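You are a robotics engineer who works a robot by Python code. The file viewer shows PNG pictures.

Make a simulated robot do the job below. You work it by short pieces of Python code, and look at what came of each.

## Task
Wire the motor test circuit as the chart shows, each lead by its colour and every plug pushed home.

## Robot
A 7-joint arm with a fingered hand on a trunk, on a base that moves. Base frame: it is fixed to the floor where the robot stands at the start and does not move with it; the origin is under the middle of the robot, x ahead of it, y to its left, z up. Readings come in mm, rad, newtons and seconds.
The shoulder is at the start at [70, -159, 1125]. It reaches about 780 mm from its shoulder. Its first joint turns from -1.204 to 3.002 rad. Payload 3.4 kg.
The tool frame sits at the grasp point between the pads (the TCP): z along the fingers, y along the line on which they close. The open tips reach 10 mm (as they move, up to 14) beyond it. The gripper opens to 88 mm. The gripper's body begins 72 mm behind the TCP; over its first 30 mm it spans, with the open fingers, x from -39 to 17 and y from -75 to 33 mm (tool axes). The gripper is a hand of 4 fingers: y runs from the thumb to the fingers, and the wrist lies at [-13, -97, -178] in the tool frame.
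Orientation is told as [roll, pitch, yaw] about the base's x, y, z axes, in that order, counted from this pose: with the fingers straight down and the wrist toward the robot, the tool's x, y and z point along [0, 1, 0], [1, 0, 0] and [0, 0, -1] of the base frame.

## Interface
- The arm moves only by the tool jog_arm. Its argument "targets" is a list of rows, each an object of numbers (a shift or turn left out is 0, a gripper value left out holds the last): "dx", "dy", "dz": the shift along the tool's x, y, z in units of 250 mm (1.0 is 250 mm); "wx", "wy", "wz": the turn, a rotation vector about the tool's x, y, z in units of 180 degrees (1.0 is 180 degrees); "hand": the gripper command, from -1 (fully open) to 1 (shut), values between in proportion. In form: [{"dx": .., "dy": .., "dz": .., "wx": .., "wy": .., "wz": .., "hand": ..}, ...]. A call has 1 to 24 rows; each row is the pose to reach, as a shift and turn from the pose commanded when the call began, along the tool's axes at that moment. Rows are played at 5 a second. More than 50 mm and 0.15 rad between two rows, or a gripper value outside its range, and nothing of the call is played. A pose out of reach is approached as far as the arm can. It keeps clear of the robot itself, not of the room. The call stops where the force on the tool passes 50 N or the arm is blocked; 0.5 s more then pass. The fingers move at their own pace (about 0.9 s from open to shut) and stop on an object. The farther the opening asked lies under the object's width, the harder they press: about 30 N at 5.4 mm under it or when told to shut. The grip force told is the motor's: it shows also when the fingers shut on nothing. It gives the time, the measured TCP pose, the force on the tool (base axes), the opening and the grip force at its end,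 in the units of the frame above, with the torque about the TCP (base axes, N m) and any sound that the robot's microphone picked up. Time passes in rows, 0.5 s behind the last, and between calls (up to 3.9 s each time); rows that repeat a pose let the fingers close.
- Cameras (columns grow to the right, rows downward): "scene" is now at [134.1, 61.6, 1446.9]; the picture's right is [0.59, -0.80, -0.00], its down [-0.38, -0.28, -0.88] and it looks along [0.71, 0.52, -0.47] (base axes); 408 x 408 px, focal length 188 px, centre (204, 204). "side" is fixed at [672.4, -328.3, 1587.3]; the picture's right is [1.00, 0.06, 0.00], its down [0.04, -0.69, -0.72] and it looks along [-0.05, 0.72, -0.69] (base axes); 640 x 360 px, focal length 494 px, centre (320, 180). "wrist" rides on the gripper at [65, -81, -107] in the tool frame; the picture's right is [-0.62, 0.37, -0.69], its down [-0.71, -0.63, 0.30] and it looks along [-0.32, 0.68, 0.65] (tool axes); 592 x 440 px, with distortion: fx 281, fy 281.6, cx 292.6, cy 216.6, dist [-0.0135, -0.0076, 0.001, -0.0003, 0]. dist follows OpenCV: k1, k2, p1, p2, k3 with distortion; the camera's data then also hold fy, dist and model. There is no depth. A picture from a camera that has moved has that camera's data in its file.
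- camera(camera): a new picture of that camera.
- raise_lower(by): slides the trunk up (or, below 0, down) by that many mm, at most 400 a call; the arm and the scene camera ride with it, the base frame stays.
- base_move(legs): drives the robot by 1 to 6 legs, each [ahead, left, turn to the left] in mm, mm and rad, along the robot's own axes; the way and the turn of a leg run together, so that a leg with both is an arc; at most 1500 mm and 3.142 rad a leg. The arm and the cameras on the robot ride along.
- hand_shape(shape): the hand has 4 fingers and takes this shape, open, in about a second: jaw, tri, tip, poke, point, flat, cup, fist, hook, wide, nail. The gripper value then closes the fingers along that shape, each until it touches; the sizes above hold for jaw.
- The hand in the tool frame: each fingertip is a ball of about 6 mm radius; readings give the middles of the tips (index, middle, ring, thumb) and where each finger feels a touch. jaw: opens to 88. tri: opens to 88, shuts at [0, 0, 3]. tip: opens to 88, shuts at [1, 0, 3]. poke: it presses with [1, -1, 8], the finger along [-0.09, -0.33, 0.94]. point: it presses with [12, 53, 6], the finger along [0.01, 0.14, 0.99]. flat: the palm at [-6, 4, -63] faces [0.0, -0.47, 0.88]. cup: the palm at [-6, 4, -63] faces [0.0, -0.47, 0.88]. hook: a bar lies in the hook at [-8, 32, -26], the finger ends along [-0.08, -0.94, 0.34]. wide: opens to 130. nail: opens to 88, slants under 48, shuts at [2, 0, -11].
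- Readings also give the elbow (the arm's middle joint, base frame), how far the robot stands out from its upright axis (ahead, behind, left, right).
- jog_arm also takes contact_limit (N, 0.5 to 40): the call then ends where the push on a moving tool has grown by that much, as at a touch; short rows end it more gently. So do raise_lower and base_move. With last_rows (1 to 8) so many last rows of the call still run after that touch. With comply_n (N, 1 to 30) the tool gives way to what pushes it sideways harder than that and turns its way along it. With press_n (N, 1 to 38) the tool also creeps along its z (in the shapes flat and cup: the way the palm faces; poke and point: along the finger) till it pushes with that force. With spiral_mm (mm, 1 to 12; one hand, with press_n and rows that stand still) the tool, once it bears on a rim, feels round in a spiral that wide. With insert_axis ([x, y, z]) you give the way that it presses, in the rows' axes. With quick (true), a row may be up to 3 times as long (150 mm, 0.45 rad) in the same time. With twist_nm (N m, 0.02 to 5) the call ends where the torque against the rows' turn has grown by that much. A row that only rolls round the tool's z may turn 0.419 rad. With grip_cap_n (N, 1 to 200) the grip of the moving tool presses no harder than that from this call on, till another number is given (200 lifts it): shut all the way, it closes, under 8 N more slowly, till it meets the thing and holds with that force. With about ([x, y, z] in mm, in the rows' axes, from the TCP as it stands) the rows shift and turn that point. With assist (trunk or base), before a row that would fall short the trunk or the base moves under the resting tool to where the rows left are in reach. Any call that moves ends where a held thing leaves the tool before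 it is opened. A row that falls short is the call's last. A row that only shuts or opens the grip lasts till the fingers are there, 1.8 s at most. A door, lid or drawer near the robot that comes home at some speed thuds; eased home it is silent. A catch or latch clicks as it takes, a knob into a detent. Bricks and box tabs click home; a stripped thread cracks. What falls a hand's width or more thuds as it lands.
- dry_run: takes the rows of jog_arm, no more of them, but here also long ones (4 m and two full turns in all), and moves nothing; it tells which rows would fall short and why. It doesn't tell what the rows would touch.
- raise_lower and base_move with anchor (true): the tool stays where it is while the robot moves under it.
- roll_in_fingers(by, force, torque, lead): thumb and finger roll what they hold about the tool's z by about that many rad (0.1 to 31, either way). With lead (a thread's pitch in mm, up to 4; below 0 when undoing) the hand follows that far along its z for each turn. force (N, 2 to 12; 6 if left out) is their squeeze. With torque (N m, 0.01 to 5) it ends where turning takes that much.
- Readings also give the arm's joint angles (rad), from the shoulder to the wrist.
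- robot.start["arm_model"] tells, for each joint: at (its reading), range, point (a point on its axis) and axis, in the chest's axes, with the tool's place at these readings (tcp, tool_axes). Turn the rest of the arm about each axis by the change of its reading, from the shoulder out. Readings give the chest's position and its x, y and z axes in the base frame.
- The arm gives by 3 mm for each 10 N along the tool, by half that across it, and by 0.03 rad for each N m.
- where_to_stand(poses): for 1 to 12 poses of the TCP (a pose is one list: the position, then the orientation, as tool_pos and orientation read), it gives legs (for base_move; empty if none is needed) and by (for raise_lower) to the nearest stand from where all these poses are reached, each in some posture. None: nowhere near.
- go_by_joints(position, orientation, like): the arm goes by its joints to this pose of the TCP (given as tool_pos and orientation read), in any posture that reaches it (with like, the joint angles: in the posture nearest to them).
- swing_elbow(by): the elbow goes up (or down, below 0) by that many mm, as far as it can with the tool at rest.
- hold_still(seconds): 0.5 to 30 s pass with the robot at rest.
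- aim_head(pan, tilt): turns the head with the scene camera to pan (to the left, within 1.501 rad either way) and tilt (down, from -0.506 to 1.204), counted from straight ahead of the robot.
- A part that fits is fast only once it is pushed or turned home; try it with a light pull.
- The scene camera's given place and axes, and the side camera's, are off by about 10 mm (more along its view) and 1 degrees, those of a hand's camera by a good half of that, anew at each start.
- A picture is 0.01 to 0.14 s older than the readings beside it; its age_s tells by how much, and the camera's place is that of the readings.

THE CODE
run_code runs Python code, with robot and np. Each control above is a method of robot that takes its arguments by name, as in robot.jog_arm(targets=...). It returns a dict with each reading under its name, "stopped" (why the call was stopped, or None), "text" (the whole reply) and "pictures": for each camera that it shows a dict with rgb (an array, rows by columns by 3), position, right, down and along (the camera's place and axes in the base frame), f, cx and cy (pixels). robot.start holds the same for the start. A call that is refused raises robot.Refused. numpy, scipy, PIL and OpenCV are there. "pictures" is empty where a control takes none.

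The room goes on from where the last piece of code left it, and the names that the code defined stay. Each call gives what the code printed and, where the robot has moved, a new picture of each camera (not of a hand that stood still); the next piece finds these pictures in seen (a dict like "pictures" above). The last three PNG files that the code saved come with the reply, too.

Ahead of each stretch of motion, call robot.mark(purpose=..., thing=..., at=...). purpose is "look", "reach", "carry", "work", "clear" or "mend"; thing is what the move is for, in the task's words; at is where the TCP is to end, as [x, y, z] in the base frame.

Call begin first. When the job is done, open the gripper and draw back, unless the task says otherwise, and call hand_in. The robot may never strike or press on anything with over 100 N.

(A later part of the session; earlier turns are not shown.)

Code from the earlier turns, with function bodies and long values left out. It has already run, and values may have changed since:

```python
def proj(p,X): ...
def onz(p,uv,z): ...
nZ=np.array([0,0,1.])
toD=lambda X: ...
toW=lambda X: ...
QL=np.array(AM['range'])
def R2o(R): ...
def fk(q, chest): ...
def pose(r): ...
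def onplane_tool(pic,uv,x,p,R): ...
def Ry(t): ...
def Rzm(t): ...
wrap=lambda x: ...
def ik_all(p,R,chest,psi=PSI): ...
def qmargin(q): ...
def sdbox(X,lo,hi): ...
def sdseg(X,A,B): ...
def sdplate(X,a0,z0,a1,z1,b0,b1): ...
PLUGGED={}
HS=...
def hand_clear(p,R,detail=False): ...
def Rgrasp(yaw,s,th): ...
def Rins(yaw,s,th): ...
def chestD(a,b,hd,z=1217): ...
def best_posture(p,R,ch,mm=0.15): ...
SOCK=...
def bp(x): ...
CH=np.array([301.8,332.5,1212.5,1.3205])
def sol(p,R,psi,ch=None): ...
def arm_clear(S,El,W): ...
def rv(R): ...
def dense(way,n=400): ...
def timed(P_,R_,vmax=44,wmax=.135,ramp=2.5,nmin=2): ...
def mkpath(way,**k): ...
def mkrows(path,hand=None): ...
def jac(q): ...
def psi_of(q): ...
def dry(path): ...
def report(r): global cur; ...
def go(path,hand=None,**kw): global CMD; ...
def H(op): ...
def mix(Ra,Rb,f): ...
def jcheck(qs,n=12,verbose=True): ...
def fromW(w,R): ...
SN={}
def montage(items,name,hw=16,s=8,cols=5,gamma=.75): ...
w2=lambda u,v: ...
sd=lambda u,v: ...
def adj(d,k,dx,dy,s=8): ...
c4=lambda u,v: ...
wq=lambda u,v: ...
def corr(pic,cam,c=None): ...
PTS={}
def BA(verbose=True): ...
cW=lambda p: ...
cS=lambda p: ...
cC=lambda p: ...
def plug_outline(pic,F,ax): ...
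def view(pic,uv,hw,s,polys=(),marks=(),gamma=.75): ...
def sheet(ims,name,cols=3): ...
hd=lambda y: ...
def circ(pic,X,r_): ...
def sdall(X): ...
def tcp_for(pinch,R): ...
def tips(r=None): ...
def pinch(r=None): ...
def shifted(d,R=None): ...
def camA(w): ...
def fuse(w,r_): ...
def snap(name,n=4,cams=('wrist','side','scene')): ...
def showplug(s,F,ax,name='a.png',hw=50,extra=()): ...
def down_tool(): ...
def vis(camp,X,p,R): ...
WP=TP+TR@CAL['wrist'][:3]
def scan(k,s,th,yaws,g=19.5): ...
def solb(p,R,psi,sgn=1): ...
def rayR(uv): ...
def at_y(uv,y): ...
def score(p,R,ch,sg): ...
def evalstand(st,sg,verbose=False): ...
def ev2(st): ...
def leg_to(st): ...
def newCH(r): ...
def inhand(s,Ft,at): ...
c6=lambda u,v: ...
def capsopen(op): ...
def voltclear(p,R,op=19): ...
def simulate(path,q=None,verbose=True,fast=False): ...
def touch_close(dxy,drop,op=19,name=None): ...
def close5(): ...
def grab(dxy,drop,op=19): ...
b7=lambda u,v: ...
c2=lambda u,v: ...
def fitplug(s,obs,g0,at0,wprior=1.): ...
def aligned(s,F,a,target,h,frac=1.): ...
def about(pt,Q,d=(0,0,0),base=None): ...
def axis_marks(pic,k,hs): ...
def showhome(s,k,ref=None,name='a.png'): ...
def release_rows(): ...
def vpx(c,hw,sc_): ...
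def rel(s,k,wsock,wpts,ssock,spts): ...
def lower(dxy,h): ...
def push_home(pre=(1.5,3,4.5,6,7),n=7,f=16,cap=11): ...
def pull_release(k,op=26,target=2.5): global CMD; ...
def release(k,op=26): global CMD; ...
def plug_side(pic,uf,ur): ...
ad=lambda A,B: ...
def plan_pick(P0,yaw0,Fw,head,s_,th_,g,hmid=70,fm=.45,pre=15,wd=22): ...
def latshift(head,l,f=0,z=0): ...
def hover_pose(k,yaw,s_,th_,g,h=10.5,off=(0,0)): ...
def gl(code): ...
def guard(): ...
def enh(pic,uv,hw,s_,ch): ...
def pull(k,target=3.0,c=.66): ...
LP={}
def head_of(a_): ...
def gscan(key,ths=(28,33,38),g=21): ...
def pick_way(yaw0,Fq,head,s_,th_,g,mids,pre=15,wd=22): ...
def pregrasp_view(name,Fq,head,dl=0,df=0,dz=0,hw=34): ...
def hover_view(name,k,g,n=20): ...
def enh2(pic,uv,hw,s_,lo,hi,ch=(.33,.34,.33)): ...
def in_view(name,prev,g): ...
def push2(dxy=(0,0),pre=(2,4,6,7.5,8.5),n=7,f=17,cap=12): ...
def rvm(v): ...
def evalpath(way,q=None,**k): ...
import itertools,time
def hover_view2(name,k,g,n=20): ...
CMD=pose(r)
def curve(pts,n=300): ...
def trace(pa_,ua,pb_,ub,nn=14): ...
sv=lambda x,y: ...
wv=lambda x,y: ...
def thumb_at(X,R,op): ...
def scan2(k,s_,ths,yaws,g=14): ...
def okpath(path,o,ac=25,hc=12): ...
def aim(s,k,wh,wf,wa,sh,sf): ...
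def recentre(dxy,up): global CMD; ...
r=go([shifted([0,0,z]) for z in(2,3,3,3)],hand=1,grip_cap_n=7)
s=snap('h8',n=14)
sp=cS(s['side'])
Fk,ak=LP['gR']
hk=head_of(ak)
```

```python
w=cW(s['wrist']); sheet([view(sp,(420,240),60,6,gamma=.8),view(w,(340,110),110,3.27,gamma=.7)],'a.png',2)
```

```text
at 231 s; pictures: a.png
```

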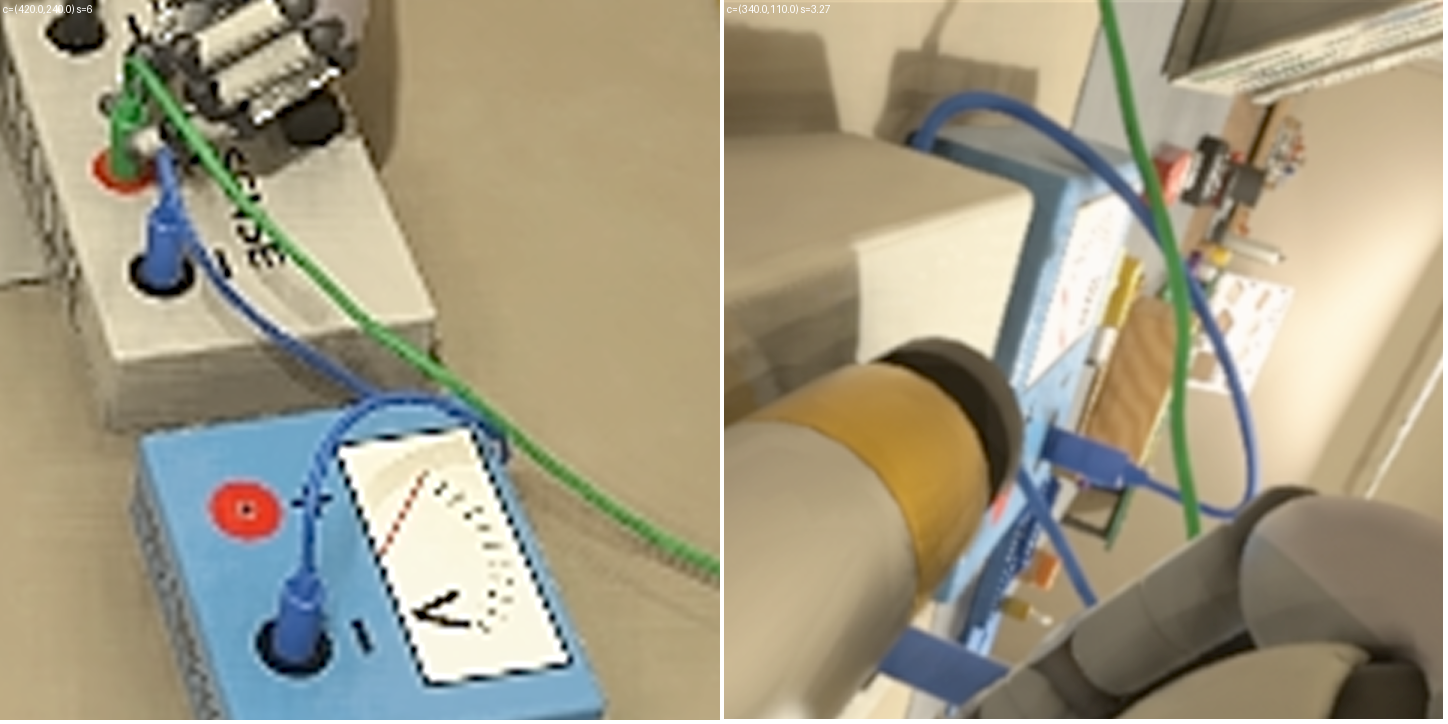

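```python
sv=lambda x,y:(360+x/6,180+y/6); wv=lambda x,y:(230+(x-724)/3.27,y/3.27)
print('green'); trace(w,[wv(*x) for x in[(1107,5),(1130,120),(1165,230),(1182,320),(1180,430),(1192,530)]],sp,[sv(*x) for x in[(135,62),(200,155),(280,245),(370,325),(460,390),(530,455),(620,520),(715,565)]],8)
print('blue'); trace(w,[wv(*x) for x in[(920,145),(950,105),(1000,103),(1080,150),(1160,235),(1220,340),(1250,440),(1243,505),(1205,510),(1145,483)]],sp,[sv(*x) for x in[(305,570),(310,500),(330,440),(370,405),(420,400),(470,415),(500,440),(503,462)]],12)
```

```text
green
[347.   2.] [((940, 8, 827), 257)]
[351.  25.] [((926, 15, 836), 237)]
[357.  47.] [((914, 21, 848), 218)]
[365.  69.] [((902, 29, 859), 197)]
[370.  92.] [((889, 38, 870), 175)]
[370. 116.] [((876, 49, 877), 151)]
[369. 139.] [((863, 61, 883), 127)]
[373. 162.] [((851, 72, 893), 104)]
blue
[290.  44.] [((909, 74, 811), 219)]
[303.  31.] [((917, 63, 815), 254)]
[323.  34.] [((917, 44, 824), 287)]
[339.  46.] [((912, 36, 836), 287)]
[353.  59.] [((906, 29, 848), 282), ((905, 26, 848), 291)]
[365.  75.] [((898, 27, 861), 263), ((897, 13, 860), 299)]
[376.  91.] [((888, 24, 873), 244)]
[384. 109.] [((877, 20, 885), 221)]
[389. 127.] [((863, 16, 896), 193)]
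[392. 149.] [((842, 6, 907), 147)]
[376. 156.] [((814, -35, 899), 10), ((824, -12, 898), 68)]
[359. 148.] [((822, -21, 877), 9), ((828, -3, 878), 54)]
at 231 s; pictures: none, as the robot has not moved
```

```python
LEADS={'blue':[(821,-26,878),(824,-20,899),(842,6,907),(863,16,896),(877,20,885),(898,27,861),(917,44,824),(909,74,811),(865,88,832),(832,105,880),(826,118,897)],
 'green':[(827,171,878),(826,160,900),(832,120,906),(851,72,893),(876,49,877),(902,29,859),(940,8,827),(1000,-30,803)],
 'black':[(837,533,878),(835,515,900),(845,440,895),(862,385,862),(850,335,838),(825,322,838),(800,300,860),(800,265,890),(822,242,900),(828,238,878)]}
def lead_clear(p,R):
    X=toD(HS[:,:3]@R.T+p); return {k_:round(float(min((sdseg(X,list(a_),list(b_))-HS[:,3]).min() for a_,b_ in zip(v_[:-1],v_[1:])))) for k_,v_ in LEADS.items()}
r=release('S+',op=24)
hk=-40.7
R=Rgrasp(hk,-1,34); p=tcp_for(Fk-hd(hk)*21+[0,0,1.2],R); pa,Ra=CMD
way=[(pa-hd(188)*17+[0,0,26],Ra),(toW([915,150,935]),mix(Ra,R,.25)),(toW([1020,20,925]),mix(Ra,R,.72)),(p+[0,0,48],mix(Ra,R,.98)),(p+[0,0,15],R)]
path=mkpath(way); o=simulate(path); dry(path)
for p_,R_ in path[::2]: print(np.round(toD(p_)),np.round(toD(p_+R_@WP)),hand_clear(p_,R_,True),lead_clear(p_,R_))
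```

```text
stopped None | tcpD [825.36 169.41 866.  ] | err [-3.01 -2.   -3.78] [-0.06 -0.01  0.  ] | F [0.2  0.77 0.7 ] M [-0.02, 0.03, -0.02] | open 23.9 0.1 | q [ 1.84  0.34  0.27  1.76  2.32  1.39 -0.94] psi 24 trunk 1209
    mean force: [0.23, 0.25, -0.42]
    fingertips: [[0.2, 18.4, 4.0], [-6.6, -3.2, -42.4], [-20.9, -6.3, -48.6], [1.0, -18.4, 1.7]]
    joints allow a turn about the tool's z of: [4.363, -2.094]
0 [830. 170. 874.] [ 1.86  0.34  0.27  1.76  2.33  1.4  -0.95] psi24 h7 a94 e0 (-68, 128)
4 [898. 158. 932.] [ 2.08  0.32  0.26  1.83  2.09  1.46 -1.19] psi23 h69 a118 e0 (-84, 128)
8 [949. 123. 934.] [ 2.21  0.33  0.14  2.03  1.63  1.23 -1.32] psi19 h85 a121 e0 (-88, 128)
12 [1002.   47.  928.] [ 2.37  0.49 -0.21  2.19  0.81  0.91 -1.29] psi12 h95 a107 e0 (-92, 128)
16 [1054.  -36.  905.] [ 2.62  0.93 -0.6   1.97 -0.25  0.56 -1.25] psi19 h50 a129 e0 (-100, 128)
20 [1078.  -78.  825.] [ 2.78  1.46 -0.62  1.49 -1.45  0.24 -0.71] psi39 h28 a101 e0 (-96, 128)
rows 21 min hand 7 min arm 94 qm 0.19 maxerr 0.4
dry: every row is in reach
[830. 170. 874.] [940. 277. 888.] {'boxes': (33, 8), 'motor': (29, 7), 'plugS-': (19, 3), 'plugP-': (27, 10), 'plugS+': (7, 2)} {'blue': 25, 'green': 8, 'black': 34}
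[869. 168. 915.] [966. 287. 933.] {} {'blue': 67, 'green': 55, 'black': 68}
[898. 158. 932.] [961. 296. 956.] {} {'blue': 100, 'green': 79, 'black': 96}
[922. 146. 935.] [947. 295. 967.] {} {'blue': 108, 'green': 93, 'black': 118}
[949. 123. 934.] [933. 271. 973.] {} {'blue': 115, 'green': 105, 'black': 126}
[976.  87. 932.] [922. 225. 977.] {} {'blue': 121, 'green': 111, 'black': 111}
[1002.   47.  928.] [914. 164. 979.] {} {'blue': 111, 'green': 101, 'black': 120}
[1026.   11.  923.] [911.  98. 977.] {} {'blue': 98, 'green': 86, 'black': 158}
[1054.  -36.  905.] [920.  16. 960.] {} {'blue': 66, 'green': 80, 'black': 226}
[1078.  -78.  860.] [935. -64. 915.] {'wall': (30, 1)} {'blue': 80, 'green': 90, 'black': 296}
[1078.  -78.  825.] [934. -72. 880.] {'desk': (28, 8), 'boxes': (30, 18), 'wall': (31, 1)} {'blue': 79, 'green': 77, 'black': 301}
at 232 s; pictures: scene, wrist, side
```

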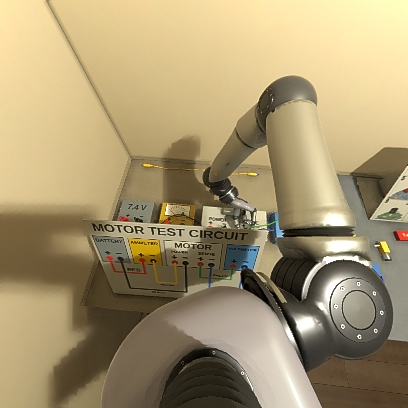

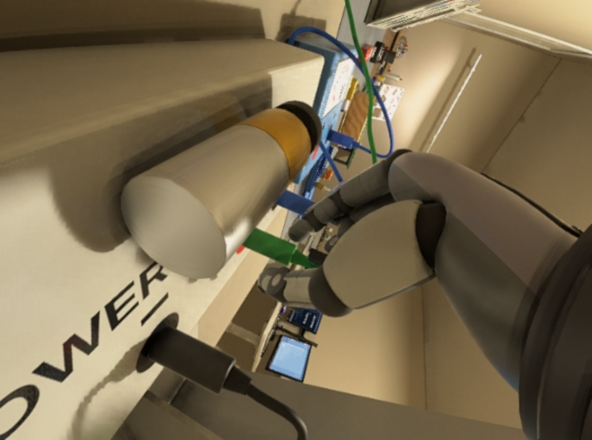

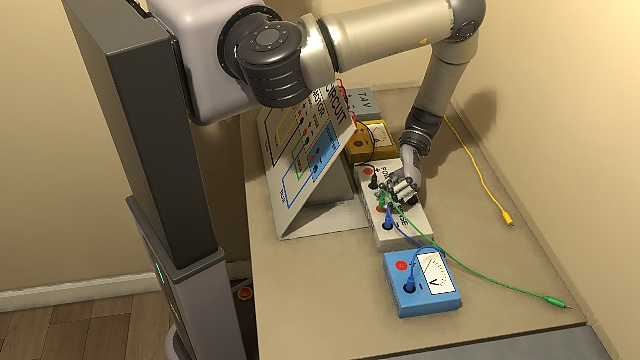

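```python
def carryV(pa,Ra,yw=208,g=21):
    pH,RH=hover_pose('V+',yw,-1,34,g,h=11,off=(0,0))
    return [(pa+[0,0,25],Ra),(toW([1030,-25,900]),mix(Ra,RH,.3)),(toW([935,50,940]),mix(Ra,RH,.75)),(toW([862,58,922]),mix(Ra,RH,.98)),(pH+toW([9,8,9]),RH),(pH,RH)]
CMDs=CMD; res=[]
for v in itertools.product((-.25,0,.25),repeat=3):
    CMD=CMDs; wy=list(way); wy[2]=(way[2][0],rvm(toW(v))@way[2][1]); wy[1]=(way[1][0],rvm(toW(v)*.5)@way[1][1])
    path,o,hc,ac,qm,er=evalpath(wy)
    CMD=(p,R); p2,o2,hc2,ac2,qm2,er2=evalpath([(p,R)]+carryV(p,R),q=o[-1][0],vmax=40,wmax=.125) if False else evalpath(carryV(p,R),q=o[-1][0],vmax=40,wmax=.125)
    res.append((round(float(min(qm,qm2)),2),v,len(path),round(o[-1][1]),round(hc),round(ac),o[-1][0],round(o2[-1][1]),round(ac2),round(float(er2),1),o2[-1][0]))
CMD=CMDs
for x in sorted(res,key=lambda x:-x[0])[:10]: print(x)
print(QL)
```

```text
(0.32, (-0.25, -0.25, 0), 22, -22, 28, 72, array([ 1.85,  0.79, -0.54,  1.49, -1.  ,  0.9 , -0.28]), -51, 30, 0.4, array([ 1.57,  0.2 , -0.74,  1.48, -2.5 ,  1.59,  0.59]))
(0.31, (-0.25, -0.25, -0.25), 22, -8, 28, 94, array([ 1.97,  0.93, -0.46,  1.49, -1.1 ,  0.77, -0.38]), -47, 30, 0.3, array([ 1.61,  0.24, -0.7 ,  1.48, -2.56,  1.56,  0.63]))
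(0.29, (0, -0.25, -0.25), 22, -2, 28, 93, array([ 2.03,  1.  , -0.43,  1.49, -1.15,  0.7 , -0.43]), -46, 30, 0.4, array([ 1.62,  0.25, -0.68,  1.48, -2.57,  1.55,  0.64]))
(0.26, (0.25, -0.25, -0.25), 23, 13, 28, 93, array([ 2.17,  1.16, -0.37,  1.49, -1.26,  0.54, -0.53]), -44, 30, 0.2, array([ 1.63,  0.27, -0.66,  1.48, -2.6 ,  1.54,  0.67]))
(0.25, (-0.25, -0.25, 0.25), 23, -37, 28, 45, array([ 1.72,  0.64, -0.64,  1.49, -0.88,  1.04, -0.16]), -58, 30, 0.3, array([ 1.52,  0.15, -0.81,  1.48, -2.42,  1.63,  0.54]))
(0.24, (-0.25, 0, 0.25), 22, 33, 28, 75, array([ 2.51,  1.4 , -0.44,  1.49, -1.4 ,  0.31, -0.67]), -42, 30, 0.2, array([ 1.65,  0.29, -0.64,  1.48, -2.62,  1.53,  0.68]))
(0.24, (0, -0.25, 0), 22, -16, 28, 69, array([ 1.9 ,  0.85, -0.5 ,  1.49, -1.04,  0.85, -0.32]), -50, 30, 0.3, array([ 1.59,  0.22, -0.72,  1.48, -2.53,  1.58,  0.61]))
(0.23, (-0.25, 0, 0), 22, 38, 28, 94, array([ 2.7 ,  1.45, -0.56,  1.49, -1.44,  0.25, -0.7 ]), -42, 30, 0.2, array([ 1.65,  0.29, -0.64,  1.48, -2.63,  1.53,  0.69]))
(0.22, (0, 0, 0.25), 22, 39, 28, 81, array([ 2.75,  1.46, -0.6 ,  1.49, -1.44,  0.24, -0.71]), -41, 30, 0.2, array([ 1.65,  0.29, -0.63,  1.48, -2.63,  1.53,  0.69]))
(0.21, (-0.25, 0, -0.25), 22, 39, 28, 94, array([ 2.76,  1.46, -0.6 ,  1.49, -1.44,  0.24, -0.71]), -41, 30, 0.2, array([ 1.65,  0.29, -0.63,  1.48, -2.64,  1.53,  0.69]))
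[[-1.15  2.97]
 [-0.4   2.57]
 [-2.57  2.57]
 [ 0.03  2.51]
 [-2.86  2.86]
 [-2.01  2.01]
 [-3.    3.  ]]
at 232 s; pictures: none, as the robot has not moved
```

```python
v=(-.15,-.25,-.25); wy=list(way); wy[2]=(way[2][0],rvm(toW(v))@way[2][1]); wy[1]=(way[1][0],rvm(toW(v)*.5)@way[1][1])
path=mkpath(wy); o=simulate(path); print([min(lead_clear(*x).values()) for x in path])
if okpath(path,o):
    robot.mark(purpose='reach',thing='second green plug',at=[round(x) for x in wy[-1][0]])
    n=len(path); r=go(path,hand=[H(24)]*6+[H(21)]*(n-6))
    s=snap('i1',n=16); pregrasp_view('i1',Fk,hk)
```

```text
0 [829. 170. 873.] [ 1.86  0.34  0.27  1.76  2.33  1.4  -0.95] psi24 h7 a94 e0 (-68, 128)
4 [905. 155. 934.] [ 2.09  0.28  0.23  1.83  2.09  1.45 -1.09] psi21 h70 a119 e0 (-84, 128)
8 [966. 101. 933.] [ 2.13  0.19  0.06  2.    1.59  1.26 -1.06] psi10 h87 a113 e0 (-80, 128)
12 [1019.   21.  925.] [ 2.13  0.25 -0.27  2.14  0.78  1.07 -0.86] psi-7 h61 a94 e0 (-84, 128)
16 [1057.  -40.  905.] [ 2.2   0.55 -0.58  2.   -0.23  0.89 -0.7 ] psi-12 h51 a122 e0 (-96, 128)
20 [1078.  -78.  834.] [ 2.03  0.94 -0.49  1.52 -1.11  0.74 -0.4 ] psi-7 h31 a109 e0 (-96, 128)
21 [1078.  -78.  825.] [ 1.99  0.95 -0.45  1.49 -1.12  0.75 -0.4 ] psi-7 h28 a101 e0 (-96, 128)
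rows 22 min hand 7 min arm 94 qm 0.37 maxerr 0.4
[8, 26, 57, 74, 85, 93, 100, 107, 112, 111, 108, 101, 89, 77, 67, 60, 54, 53, 66, 80, 79, 77]
stopped None | tcpD [1080.27  -75.49  826.1 ] | err [2.28 2.44 1.11] [ 0.31 -0.16 -0.25] | F [-0.39 -0.31 -0.1 ] M [0.02, -0.03, -0.03] | open 21.0 0.1 | q [ 2.01  0.97 -0.44  1.5  -1.13  0.72 -0.41] psi -4 trunk 1209
    fingertips: [[0.0, 17.5, 3.1], [-6.4, -3.1, -40.1], [-21.1, -6.1, -46.5], [0.4, -16.6, 2.4]]
    joints allow a turn about the tool's z of: [6.109, -6.283]
pinch rel: along -19.9 left 3.2 up 17.5
at 238 s; pictures: scene, wrist, side, a.png
```

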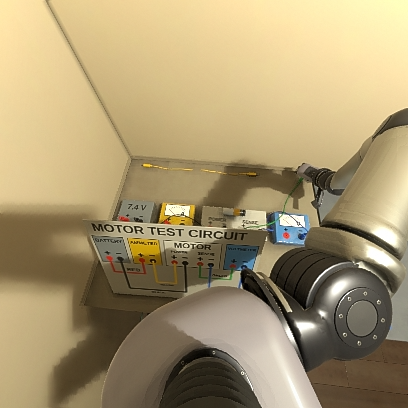

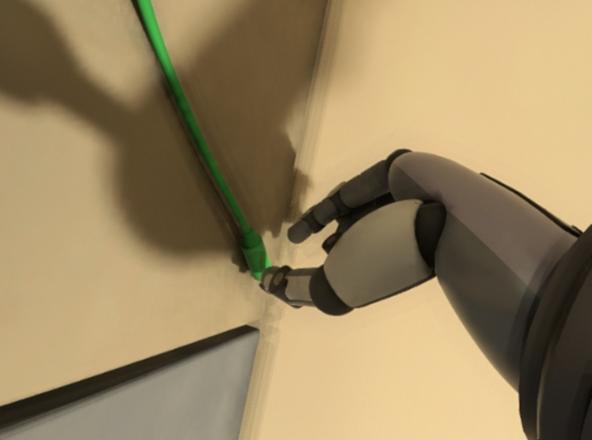

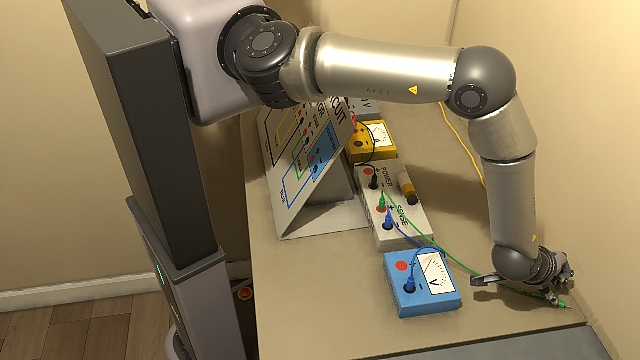

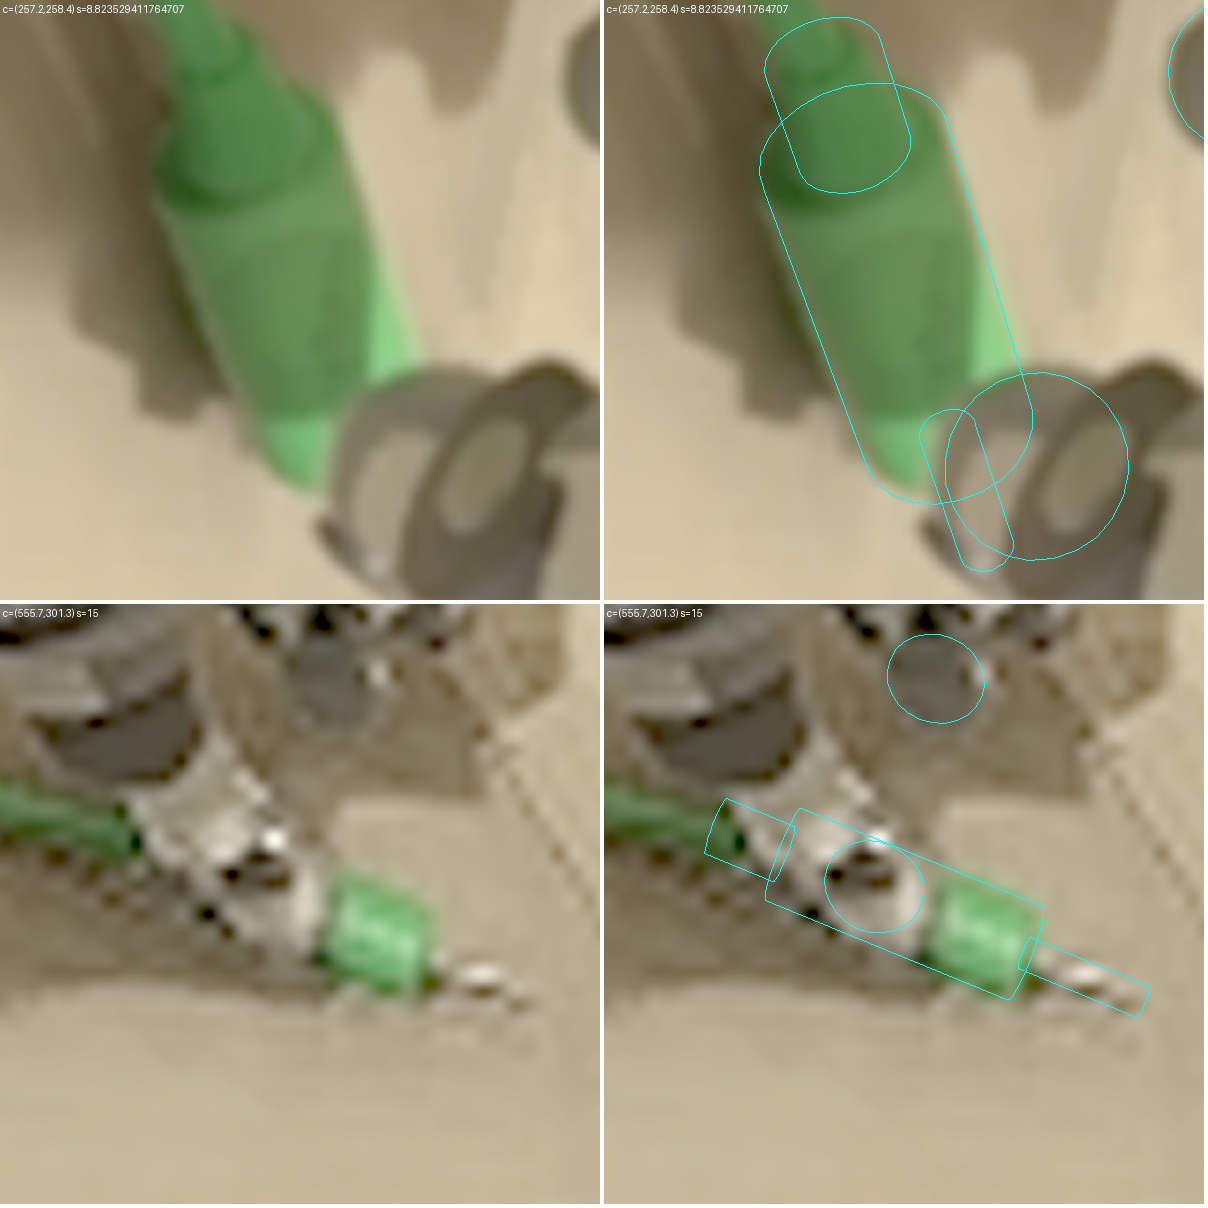

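```python
d=toD(latshift(hk,-1.5,-0.7))
robot.mark(purpose='reach',thing='second green plug',at=[round(x) for x in CMD[0]+toW([d[0],d[1],-15])])
r=grab(d[:2],15,op=21)
th=np.radians(34); Ft=np.array([0.6,0,3.2]); at=np.array([-np.cos(th),0,np.sin(th)])
s=snap('i2',n=12); w=cW(s['wrist']); F,ax=inhand(s,Ft+21*at,at); print(toD(F),toD(ax),toD(Fk)); showplug(s,F,ax,hw=42)
```

```text
stopped None | tcpD [1079.77  -76.6   811.4 ] | err [0. 0. 0.] [0. 0. 0.] | F [0.83 0.4  3.8 ] M [0.05, -0.07, 0.04] | open 7.1 4.9 | q [ 1.92  0.99 -0.36  1.45 -1.12  0.73 -0.42] psi -4 trunk 1209
    mean force: [0.33, 0.5, 3.78]
    fingertips: [[1.3, 8.5, 4.1], [-7.0, -3.0, -44.0], [-20.9, -6.0, -49.7], [0.1, -11.0, 2.1]]
    touch: [[2.2, 8.4, 7.4], -, -, [1.5, -6.5, 2.9]]
    joints allow a turn about the tool's z of: [5.934, -6.283]
[[1086.3   -70.95  807.37]
 [1073.4   -85.61  809.49]]
[1097.05  -91.61  807.62] [ 0.76 -0.65  0.  ] [1094.91  -92.48  806.3 ]
at 241 s; pictures: scene, wrist, side, a.png
```

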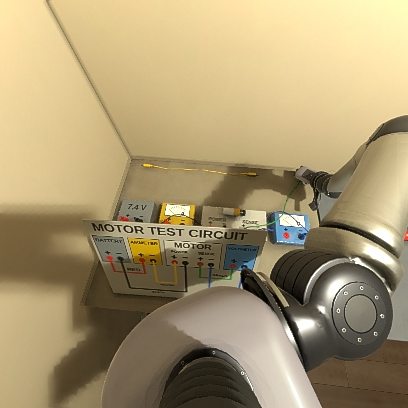

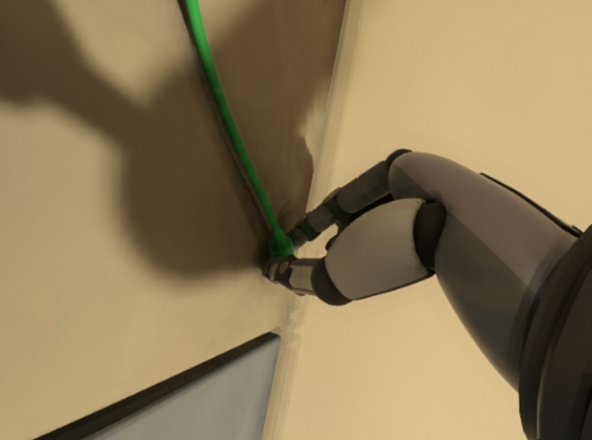

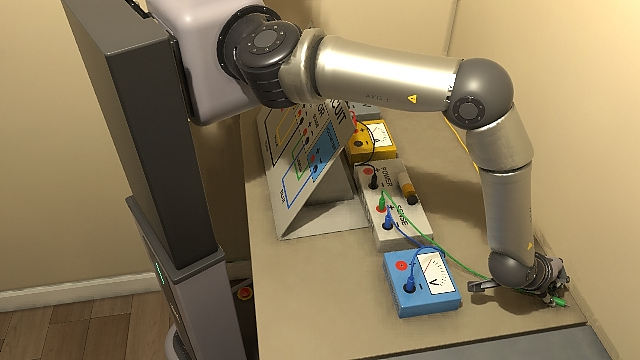

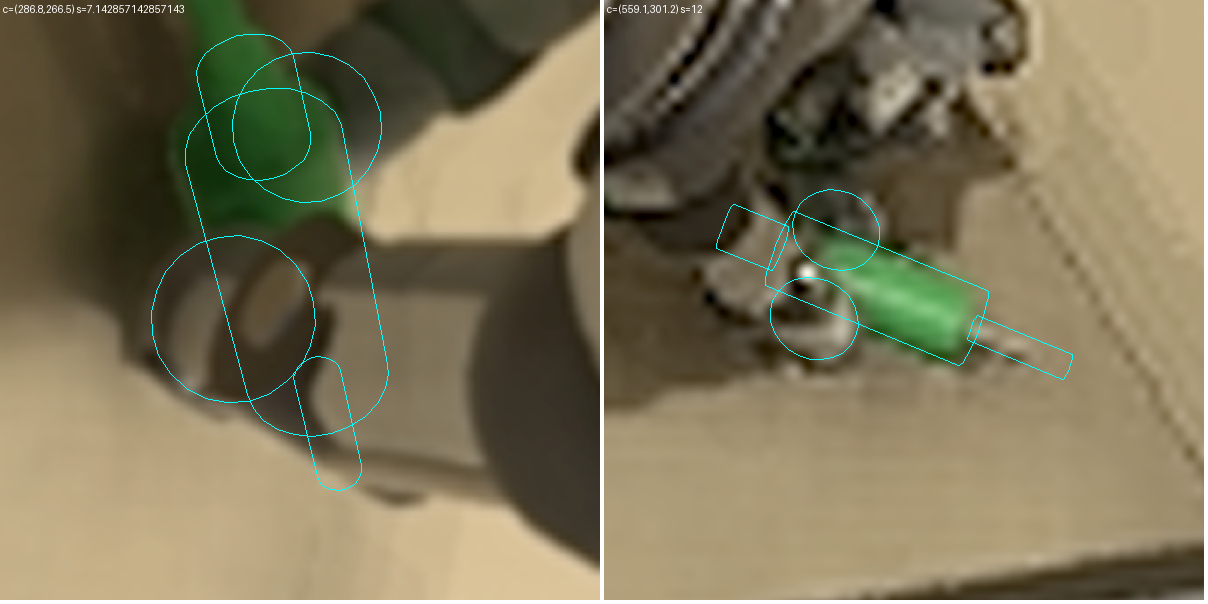

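```python
guard()
pa,Ra=CMD
for yw in(195,208,218):
    pH,RH=hover_pose('V+',yw,-1,34,19.7,h=11)
    print(yw,'hover',hand_clear(pH,RH,True),lead_clear(pH,RH),'home',hand_clear(pH-[0,0,28],RH,True),lead_clear(pH-[0,0,28],RH), bp(best_posture(pH,RH,CH)))
way=carryV(pa,Ra,210,19.7); pH,RH=way[-1]
path=mkpath(way,vmax=40,wmax=.125); o=simulate(path); dry(path)
for (p_,R_),x in zip(path[::2],o[::2]):
    tip=toD(p_+R_@(Ft+33*at)); print(np.round(tip),round(x[3]),hand_clear(p_,R_,True),lead_clear(p_,R_)['blue'],'pin-blue',round(min(sdseg(tip[None],list(a_),list(b_))[0] for a_,b_ in zip(LEADS['blue'][:-1],LEADS['blue'][1:]))))
q=o[-1][0]; pts=fk(q,CH)[2]; print('elbow',toD(pts[3]),'wrist',toD(pts[5]))
```

```text
195 hover {'boxes': (33, 1), 'plugV-': (27, 9)} {'blue': 0, 'green': -3, 'black': 170} home {'boxes': (5, 1), 'plugV-': (25, 9)} {'blue': 5, 'green': 5, 'black': 169} c91 psi-24 d470 rng(-72, 68)
208 hover {'boxes': (33, 1), 'plugV-': (34, 9)} {'blue': -3, 'green': 1, 'black': 153} home {'boxes': (5, 1), 'plugV-': (32, 9), 'plugS-': (44, 7)} {'blue': -1, 'green': 5, 'black': 151} c84 psi-32 d462 rng(-80, 68)
218 hover {'boxes': (33, 1), 'plugV-': (39, 9), 'plugS-': (36, 4)} {'blue': -2, 'green': -2, 'black': 142} home {'boxes': (5, 1), 'plugV-': (37, 9), 'plugS-': (35, 4)} {'blue': -4, 'green': -1, 'black': 140} c86 psi-32 d453 rng(-84, 68)
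0 [1080.  -77.  819.] [ 1.97  0.99 -0.4   1.47 -1.12  0.73 -0.42] psi-4 h23 a94 e0 (-92, 128)
4 [1047.  -42.  888.] [ 2.2   0.66 -0.74  1.62 -1.67  0.77  0.2 ] psi-17 h55 a114 e0 (-108, 128)
8 [1003.    2.  918.] [ 2.07  0.42 -0.82  1.53 -2.1   1.13  0.65] psi-32 h66 a63 e0 (-116, 128)
12 [944.  47. 940.] [ 1.96  0.27 -0.79  1.48 -2.37  1.45  0.78] psi-37 h36 a34 e0 (-116, 128)
16 [869.  58. 925.] [ 1.74  0.17 -0.72  1.46 -2.56  1.65  0.71] psi-43 h49 a46 e0 (-100, 128)
19 [825.  26. 886.] [ 1.61  0.22 -0.69  1.48 -2.57  1.55  0.62] psi-47 h33 a74 e0 (-92, 128)
rows 20 min hand 23 min arm 30 qm 0.29 maxerr 0.4
dry: every row is in reach
[1106.  -99.  816.] 94 {'desk': (23, 8), 'boxes': (24, 18), 'wall': (29, 1)} 78 pin-blue 237
[1096.  -86.  860.] 120 {'wall': (37, 1)} 91 pin-blue 224
[1074.  -59.  876.] 114 {} 114 pin-blue 194
[1052.  -35.  884.] 88 {} 136 pin-blue 167
[1026.   -8.  894.] 63 {} 119 pin-blue 136
[994.  22. 904.] 45 {} 108 pin-blue 105
[957.  43. 908.] 34 {'wall': (36, 20)} 100 pin-blue 77
[919.  51. 904.] 30 {'wall': (32, 20)} 81 pin-blue 52
[868.  56. 890.] 46 {} 48 pin-blue 38
[827.  28. 856.] 76 {'boxes': (38, 1), 'plugV-': (42, 9), 'plugS-': (42, 1)} -5 pin-blue 54
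elbow [ 910.83  186.17 1196.28] wrist [1007.09   18.99  974.84]
at 241 s; pictures: scene, wrist, side
```

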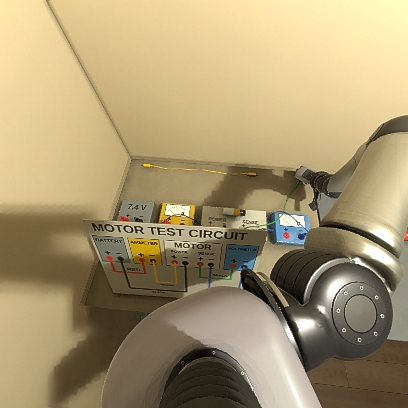

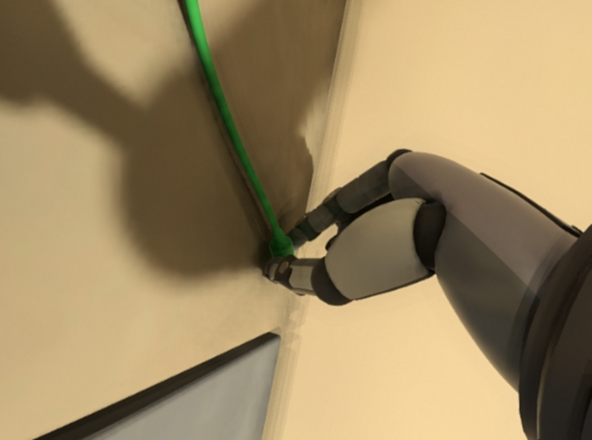

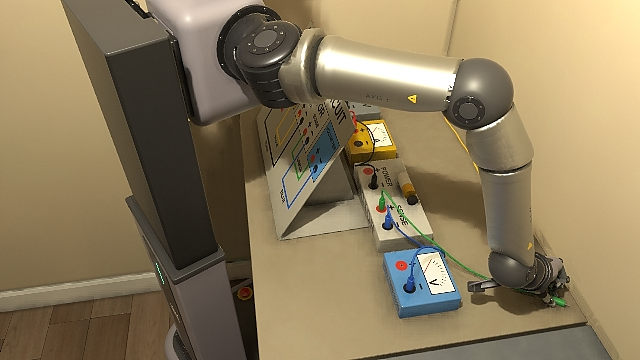

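```python
way=carryV(pa,Ra,203,19.7); pH,RH=way[-1]
path=mkpath(way,vmax=40,wmax=.125); o=simulate(path,verbose=False)
if okpath(path,o,ac=22):
    robot.mark(purpose='carry',thing='second green plug to voltmeter + socket',at=[round(x) for x in pH])
    r=go(path,hand=1,grip_cap_n=5)
    s=snap('i3',n=24); w=cW(s['wrist']); sp=cS(s['side']); F,ax=inhand(s,Ft+19.7*at,at); k='V+'
    print('apex',toD(F+13.5*ax),'sock',toD(PTS[k]),proj(w,PTS[k]),proj(w,F+13.5*ax),proj(sp,PTS[k]))
    cs=np.round((proj(sp,PTS[k])+proj(sp,F))/2)
    sheet([view(w,(296,292),14,21,gamma=.6,marks=[proj(w,PTS[k]),proj(w,F+13.5*ax)]),view(w,(288,268),42,7,gamma=.6,polys=plug_outline(w,F,ax)),view(sp,cs,14,21,gamma=.7),view(sp,cs,14,21,gamma=.7,polys=plug_outline(sp,F,ax),marks=[proj(sp,PTS[k])])],'a.png',2)
```

```text
stopped None | tcpD [824.46  22.97 885.6 ] | err [-0.6  -2.36 -0.18] [-0.15  0.78  0.34] | F [-0.24 -0.14  0.6 ] M [0.01, 0.01, 0.01] | open 3.2 2.9 | q [ 1.61  0.29 -0.69  1.45 -2.55  1.6   0.67] psi -46 trunk 1209
    fingertips: [[1.3, 8.5, 4.1], [-7.3, -2.9, -44.8], [-21.2, -5.4, -52.6], [0.4, -10.5, 3.7]]
    touch: [[0.6, 5.8, 4.8], -, -, [0.8, -7.0, 3.7]]
    joints allow a turn about the tool's z of: [2.269, -2.094]
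apex [821.56  22.35 850.43] sock [822.77  24.36 840.26] [297.86 297.57] [292.09 289.26] [401.11 265.29]
at 245 s; pictures: scene, wrist, side, a.png
```

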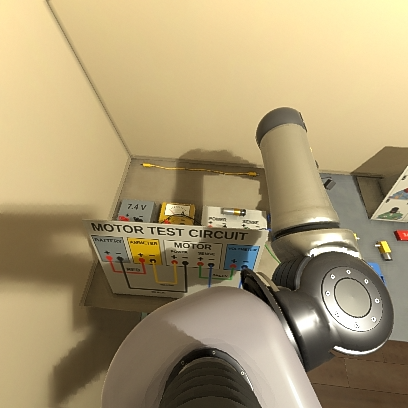

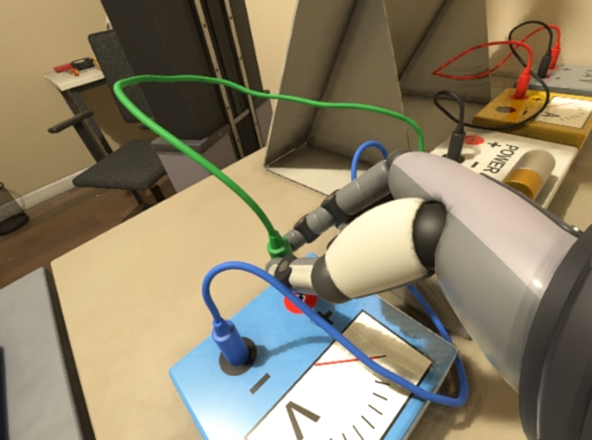

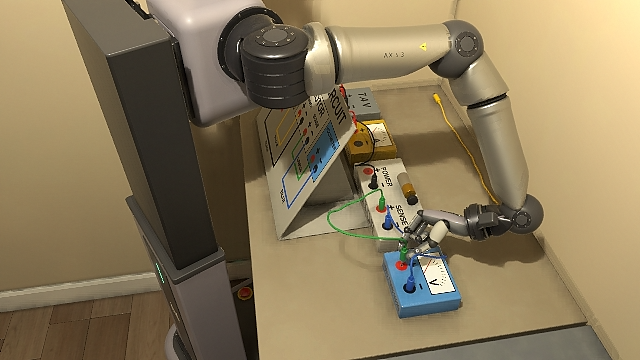

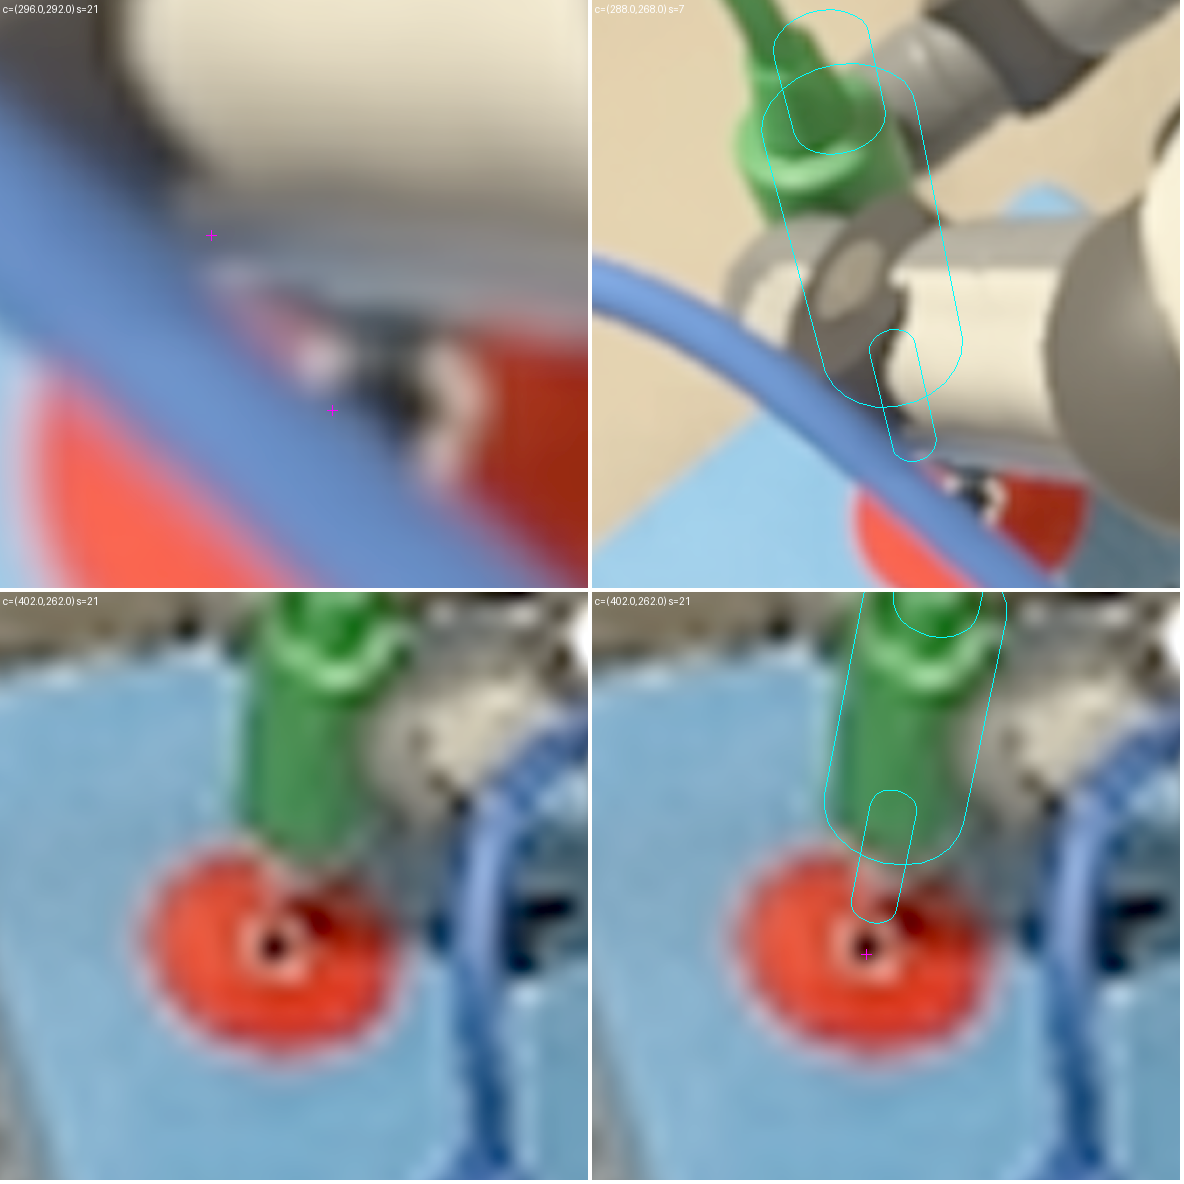

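```python
wh=np.array([300,297.5]); sh=np.array([401.05,264.8])
Xr=rel(s,'V+',wh,[(277.4,245.3)],sh,[(403.95,249.6)])[0]
print('pinch',toD(pinch(s['r'])-PTS['V+']),'wrist hole on plane',toD(onz(w,wh,840.3)-PTS['V+']))
os_=proj(sp,PTS['V+'])-sh; ow=proj(w,PTS['V+'])-wh
ims=[]
for tl in(0,3,6):
    a_=-nZ*np.cos(np.radians(tl))-hd(203)*np.sin(np.radians(tl)); Fq=Xr+a_*27
    print(tl,'front px',proj(sp,Fq)-os_,'tip px',proj(sp,Fq+a_*12)-os_,'wrist ball',proj(w,Fq+a_*11.5)-ow,'apex',toD(Fq+a_*13.5-PTS['V+']))
    ims.append(view(sp,(402,257),14,14,gamma=.7,polys=[q_-os_ for q_ in plug_outline(sp,Fq,a_)]))
ims+= [enh(sp,(402,260),10,19.6,[1,0,0]),enh(sp,(402,260),10,19.6,[0,1,0]),view(sp,(402,260),10,19.6,gamma=.9)]
sheet(ims,'a.png',3)
```

```text
offsets [-2.14  0.07] [0.06 0.49]
[-2.34 -4.92 51.44] [0.04 0.04]
pinch [-1.06 -3.15 43.19] wrist hole on plane [1.07 0.93 0.04]
0 front px [402.19 258.99] tip px [401.44 263.03] wrist ball [288.98 288.61] apex [-2.34 -4.92 10.94]
3 front px [402.79 258.63] tip px [402.29 262.5 ] wrist ball [291.93 289.33] apex [-0.39 -4.09 10.99]
6 front px [403.39 258.23] tip px [403.15 261.94] wrist ball [294.88 289.96] apex [ 1.56 -3.27 11.16]
at 245 s; pictures: a.png
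```

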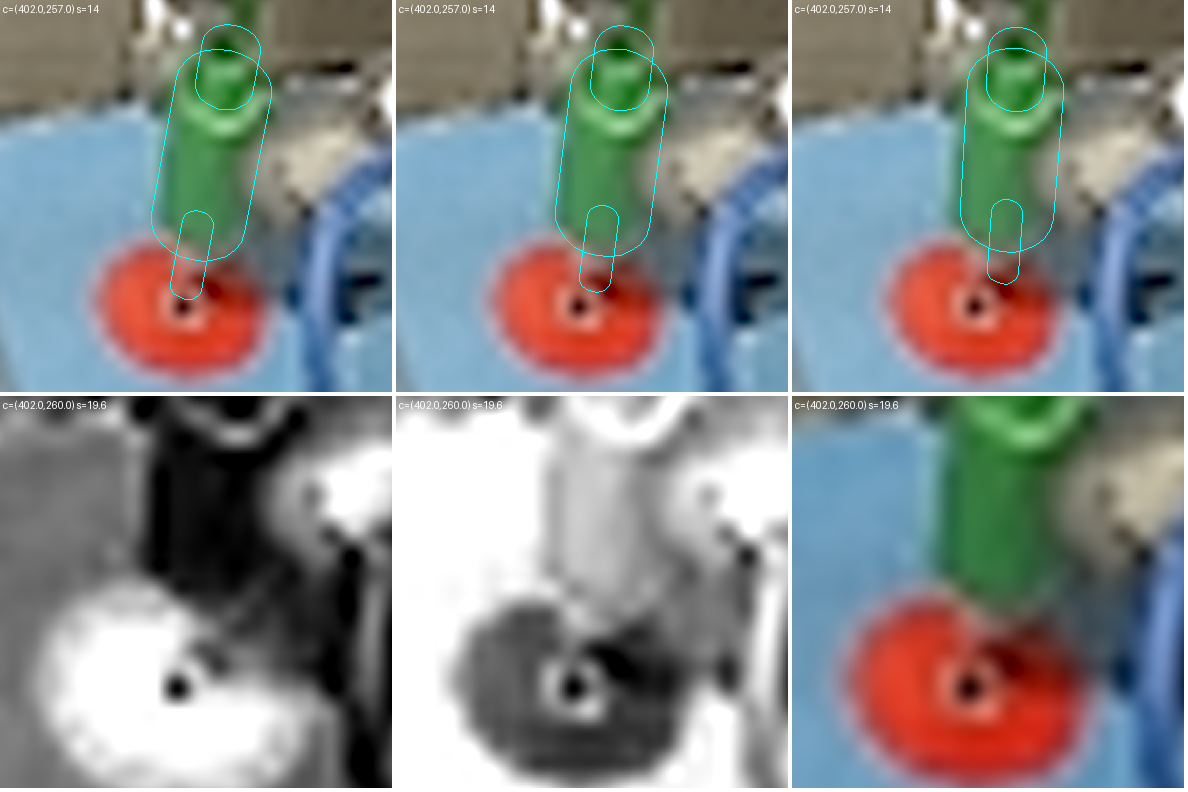

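```python
robot.mark(purpose='carry',thing='second green plug into voltmeter + socket',at=[round(x) for x in CMD[0]+toW([0,3.2,-20])])
apx=PTS['V+']+toW([-0.4,-4.1,11])+(CMD[0]-pose(s['r'])[0])
Q=rvm(np.cross(-nZ*np.cos(.05)-hd(203)*np.sin(.05),-nZ)*.8)
tg=about(apx,Q,toW([0.2,3.1,-7]))
r=go([(CMD[0]+(tg[0]-CMD[0])*f_,mix(CMD[1],tg[1],f_)) for f_ in(.4,.85,1)],hand=1)
s=snap('i4',n=24); w=cW(s['wrist']); sp=cS(s['side']); F,ax=inhand(s,Ft+19.7*at,at)
print('apex',toD(F+13.5*ax-PTS[k]),proj(w,PTS[k]),proj(sp,PTS[k]))
sheet([view(w,(296,292),14,21,gamma=.6,marks=[proj(w,PTS[k])]),view(w,(288,268),42,7,gamma=.6,polys=plug_outline(w,F,ax)),view(sp,(402,262),14,21,gamma=.7),view(cS(SN['i3']['side']),(402,262),14,21,gamma=.7)],'a.png',2)
```

```text
stopped None | tcpD [825.57  26.81 877.5 ] | err [-0.93 -2.14 -1.11] [-0.01  0.16  0.39] | F [-0.24 -0.14 -0.7 ] M [0.0, -0.01, -0.01] | open 3.2 2.5 | q [ 1.57  0.29 -0.67  1.41 -2.54  1.62  0.71] psi -47 trunk 1209
    fingertips: [[1.3, 8.5, 4.1], [-7.3, -2.9, -44.8], [-21.2, -5.4, -52.6], [0.4, -10.5, 3.7]]
    touch: [[0.3, 4.5, 5.0], -, -, [1.1, -7.0, 4.0]]
    joints allow a turn about the tool's z of: [2.269, -2.094]
apex [-1.7   0.28  2.36] [294.31 293.22] [401.11 265.29]
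at 246 s; pictures: scene, wrist, side, a.png
```

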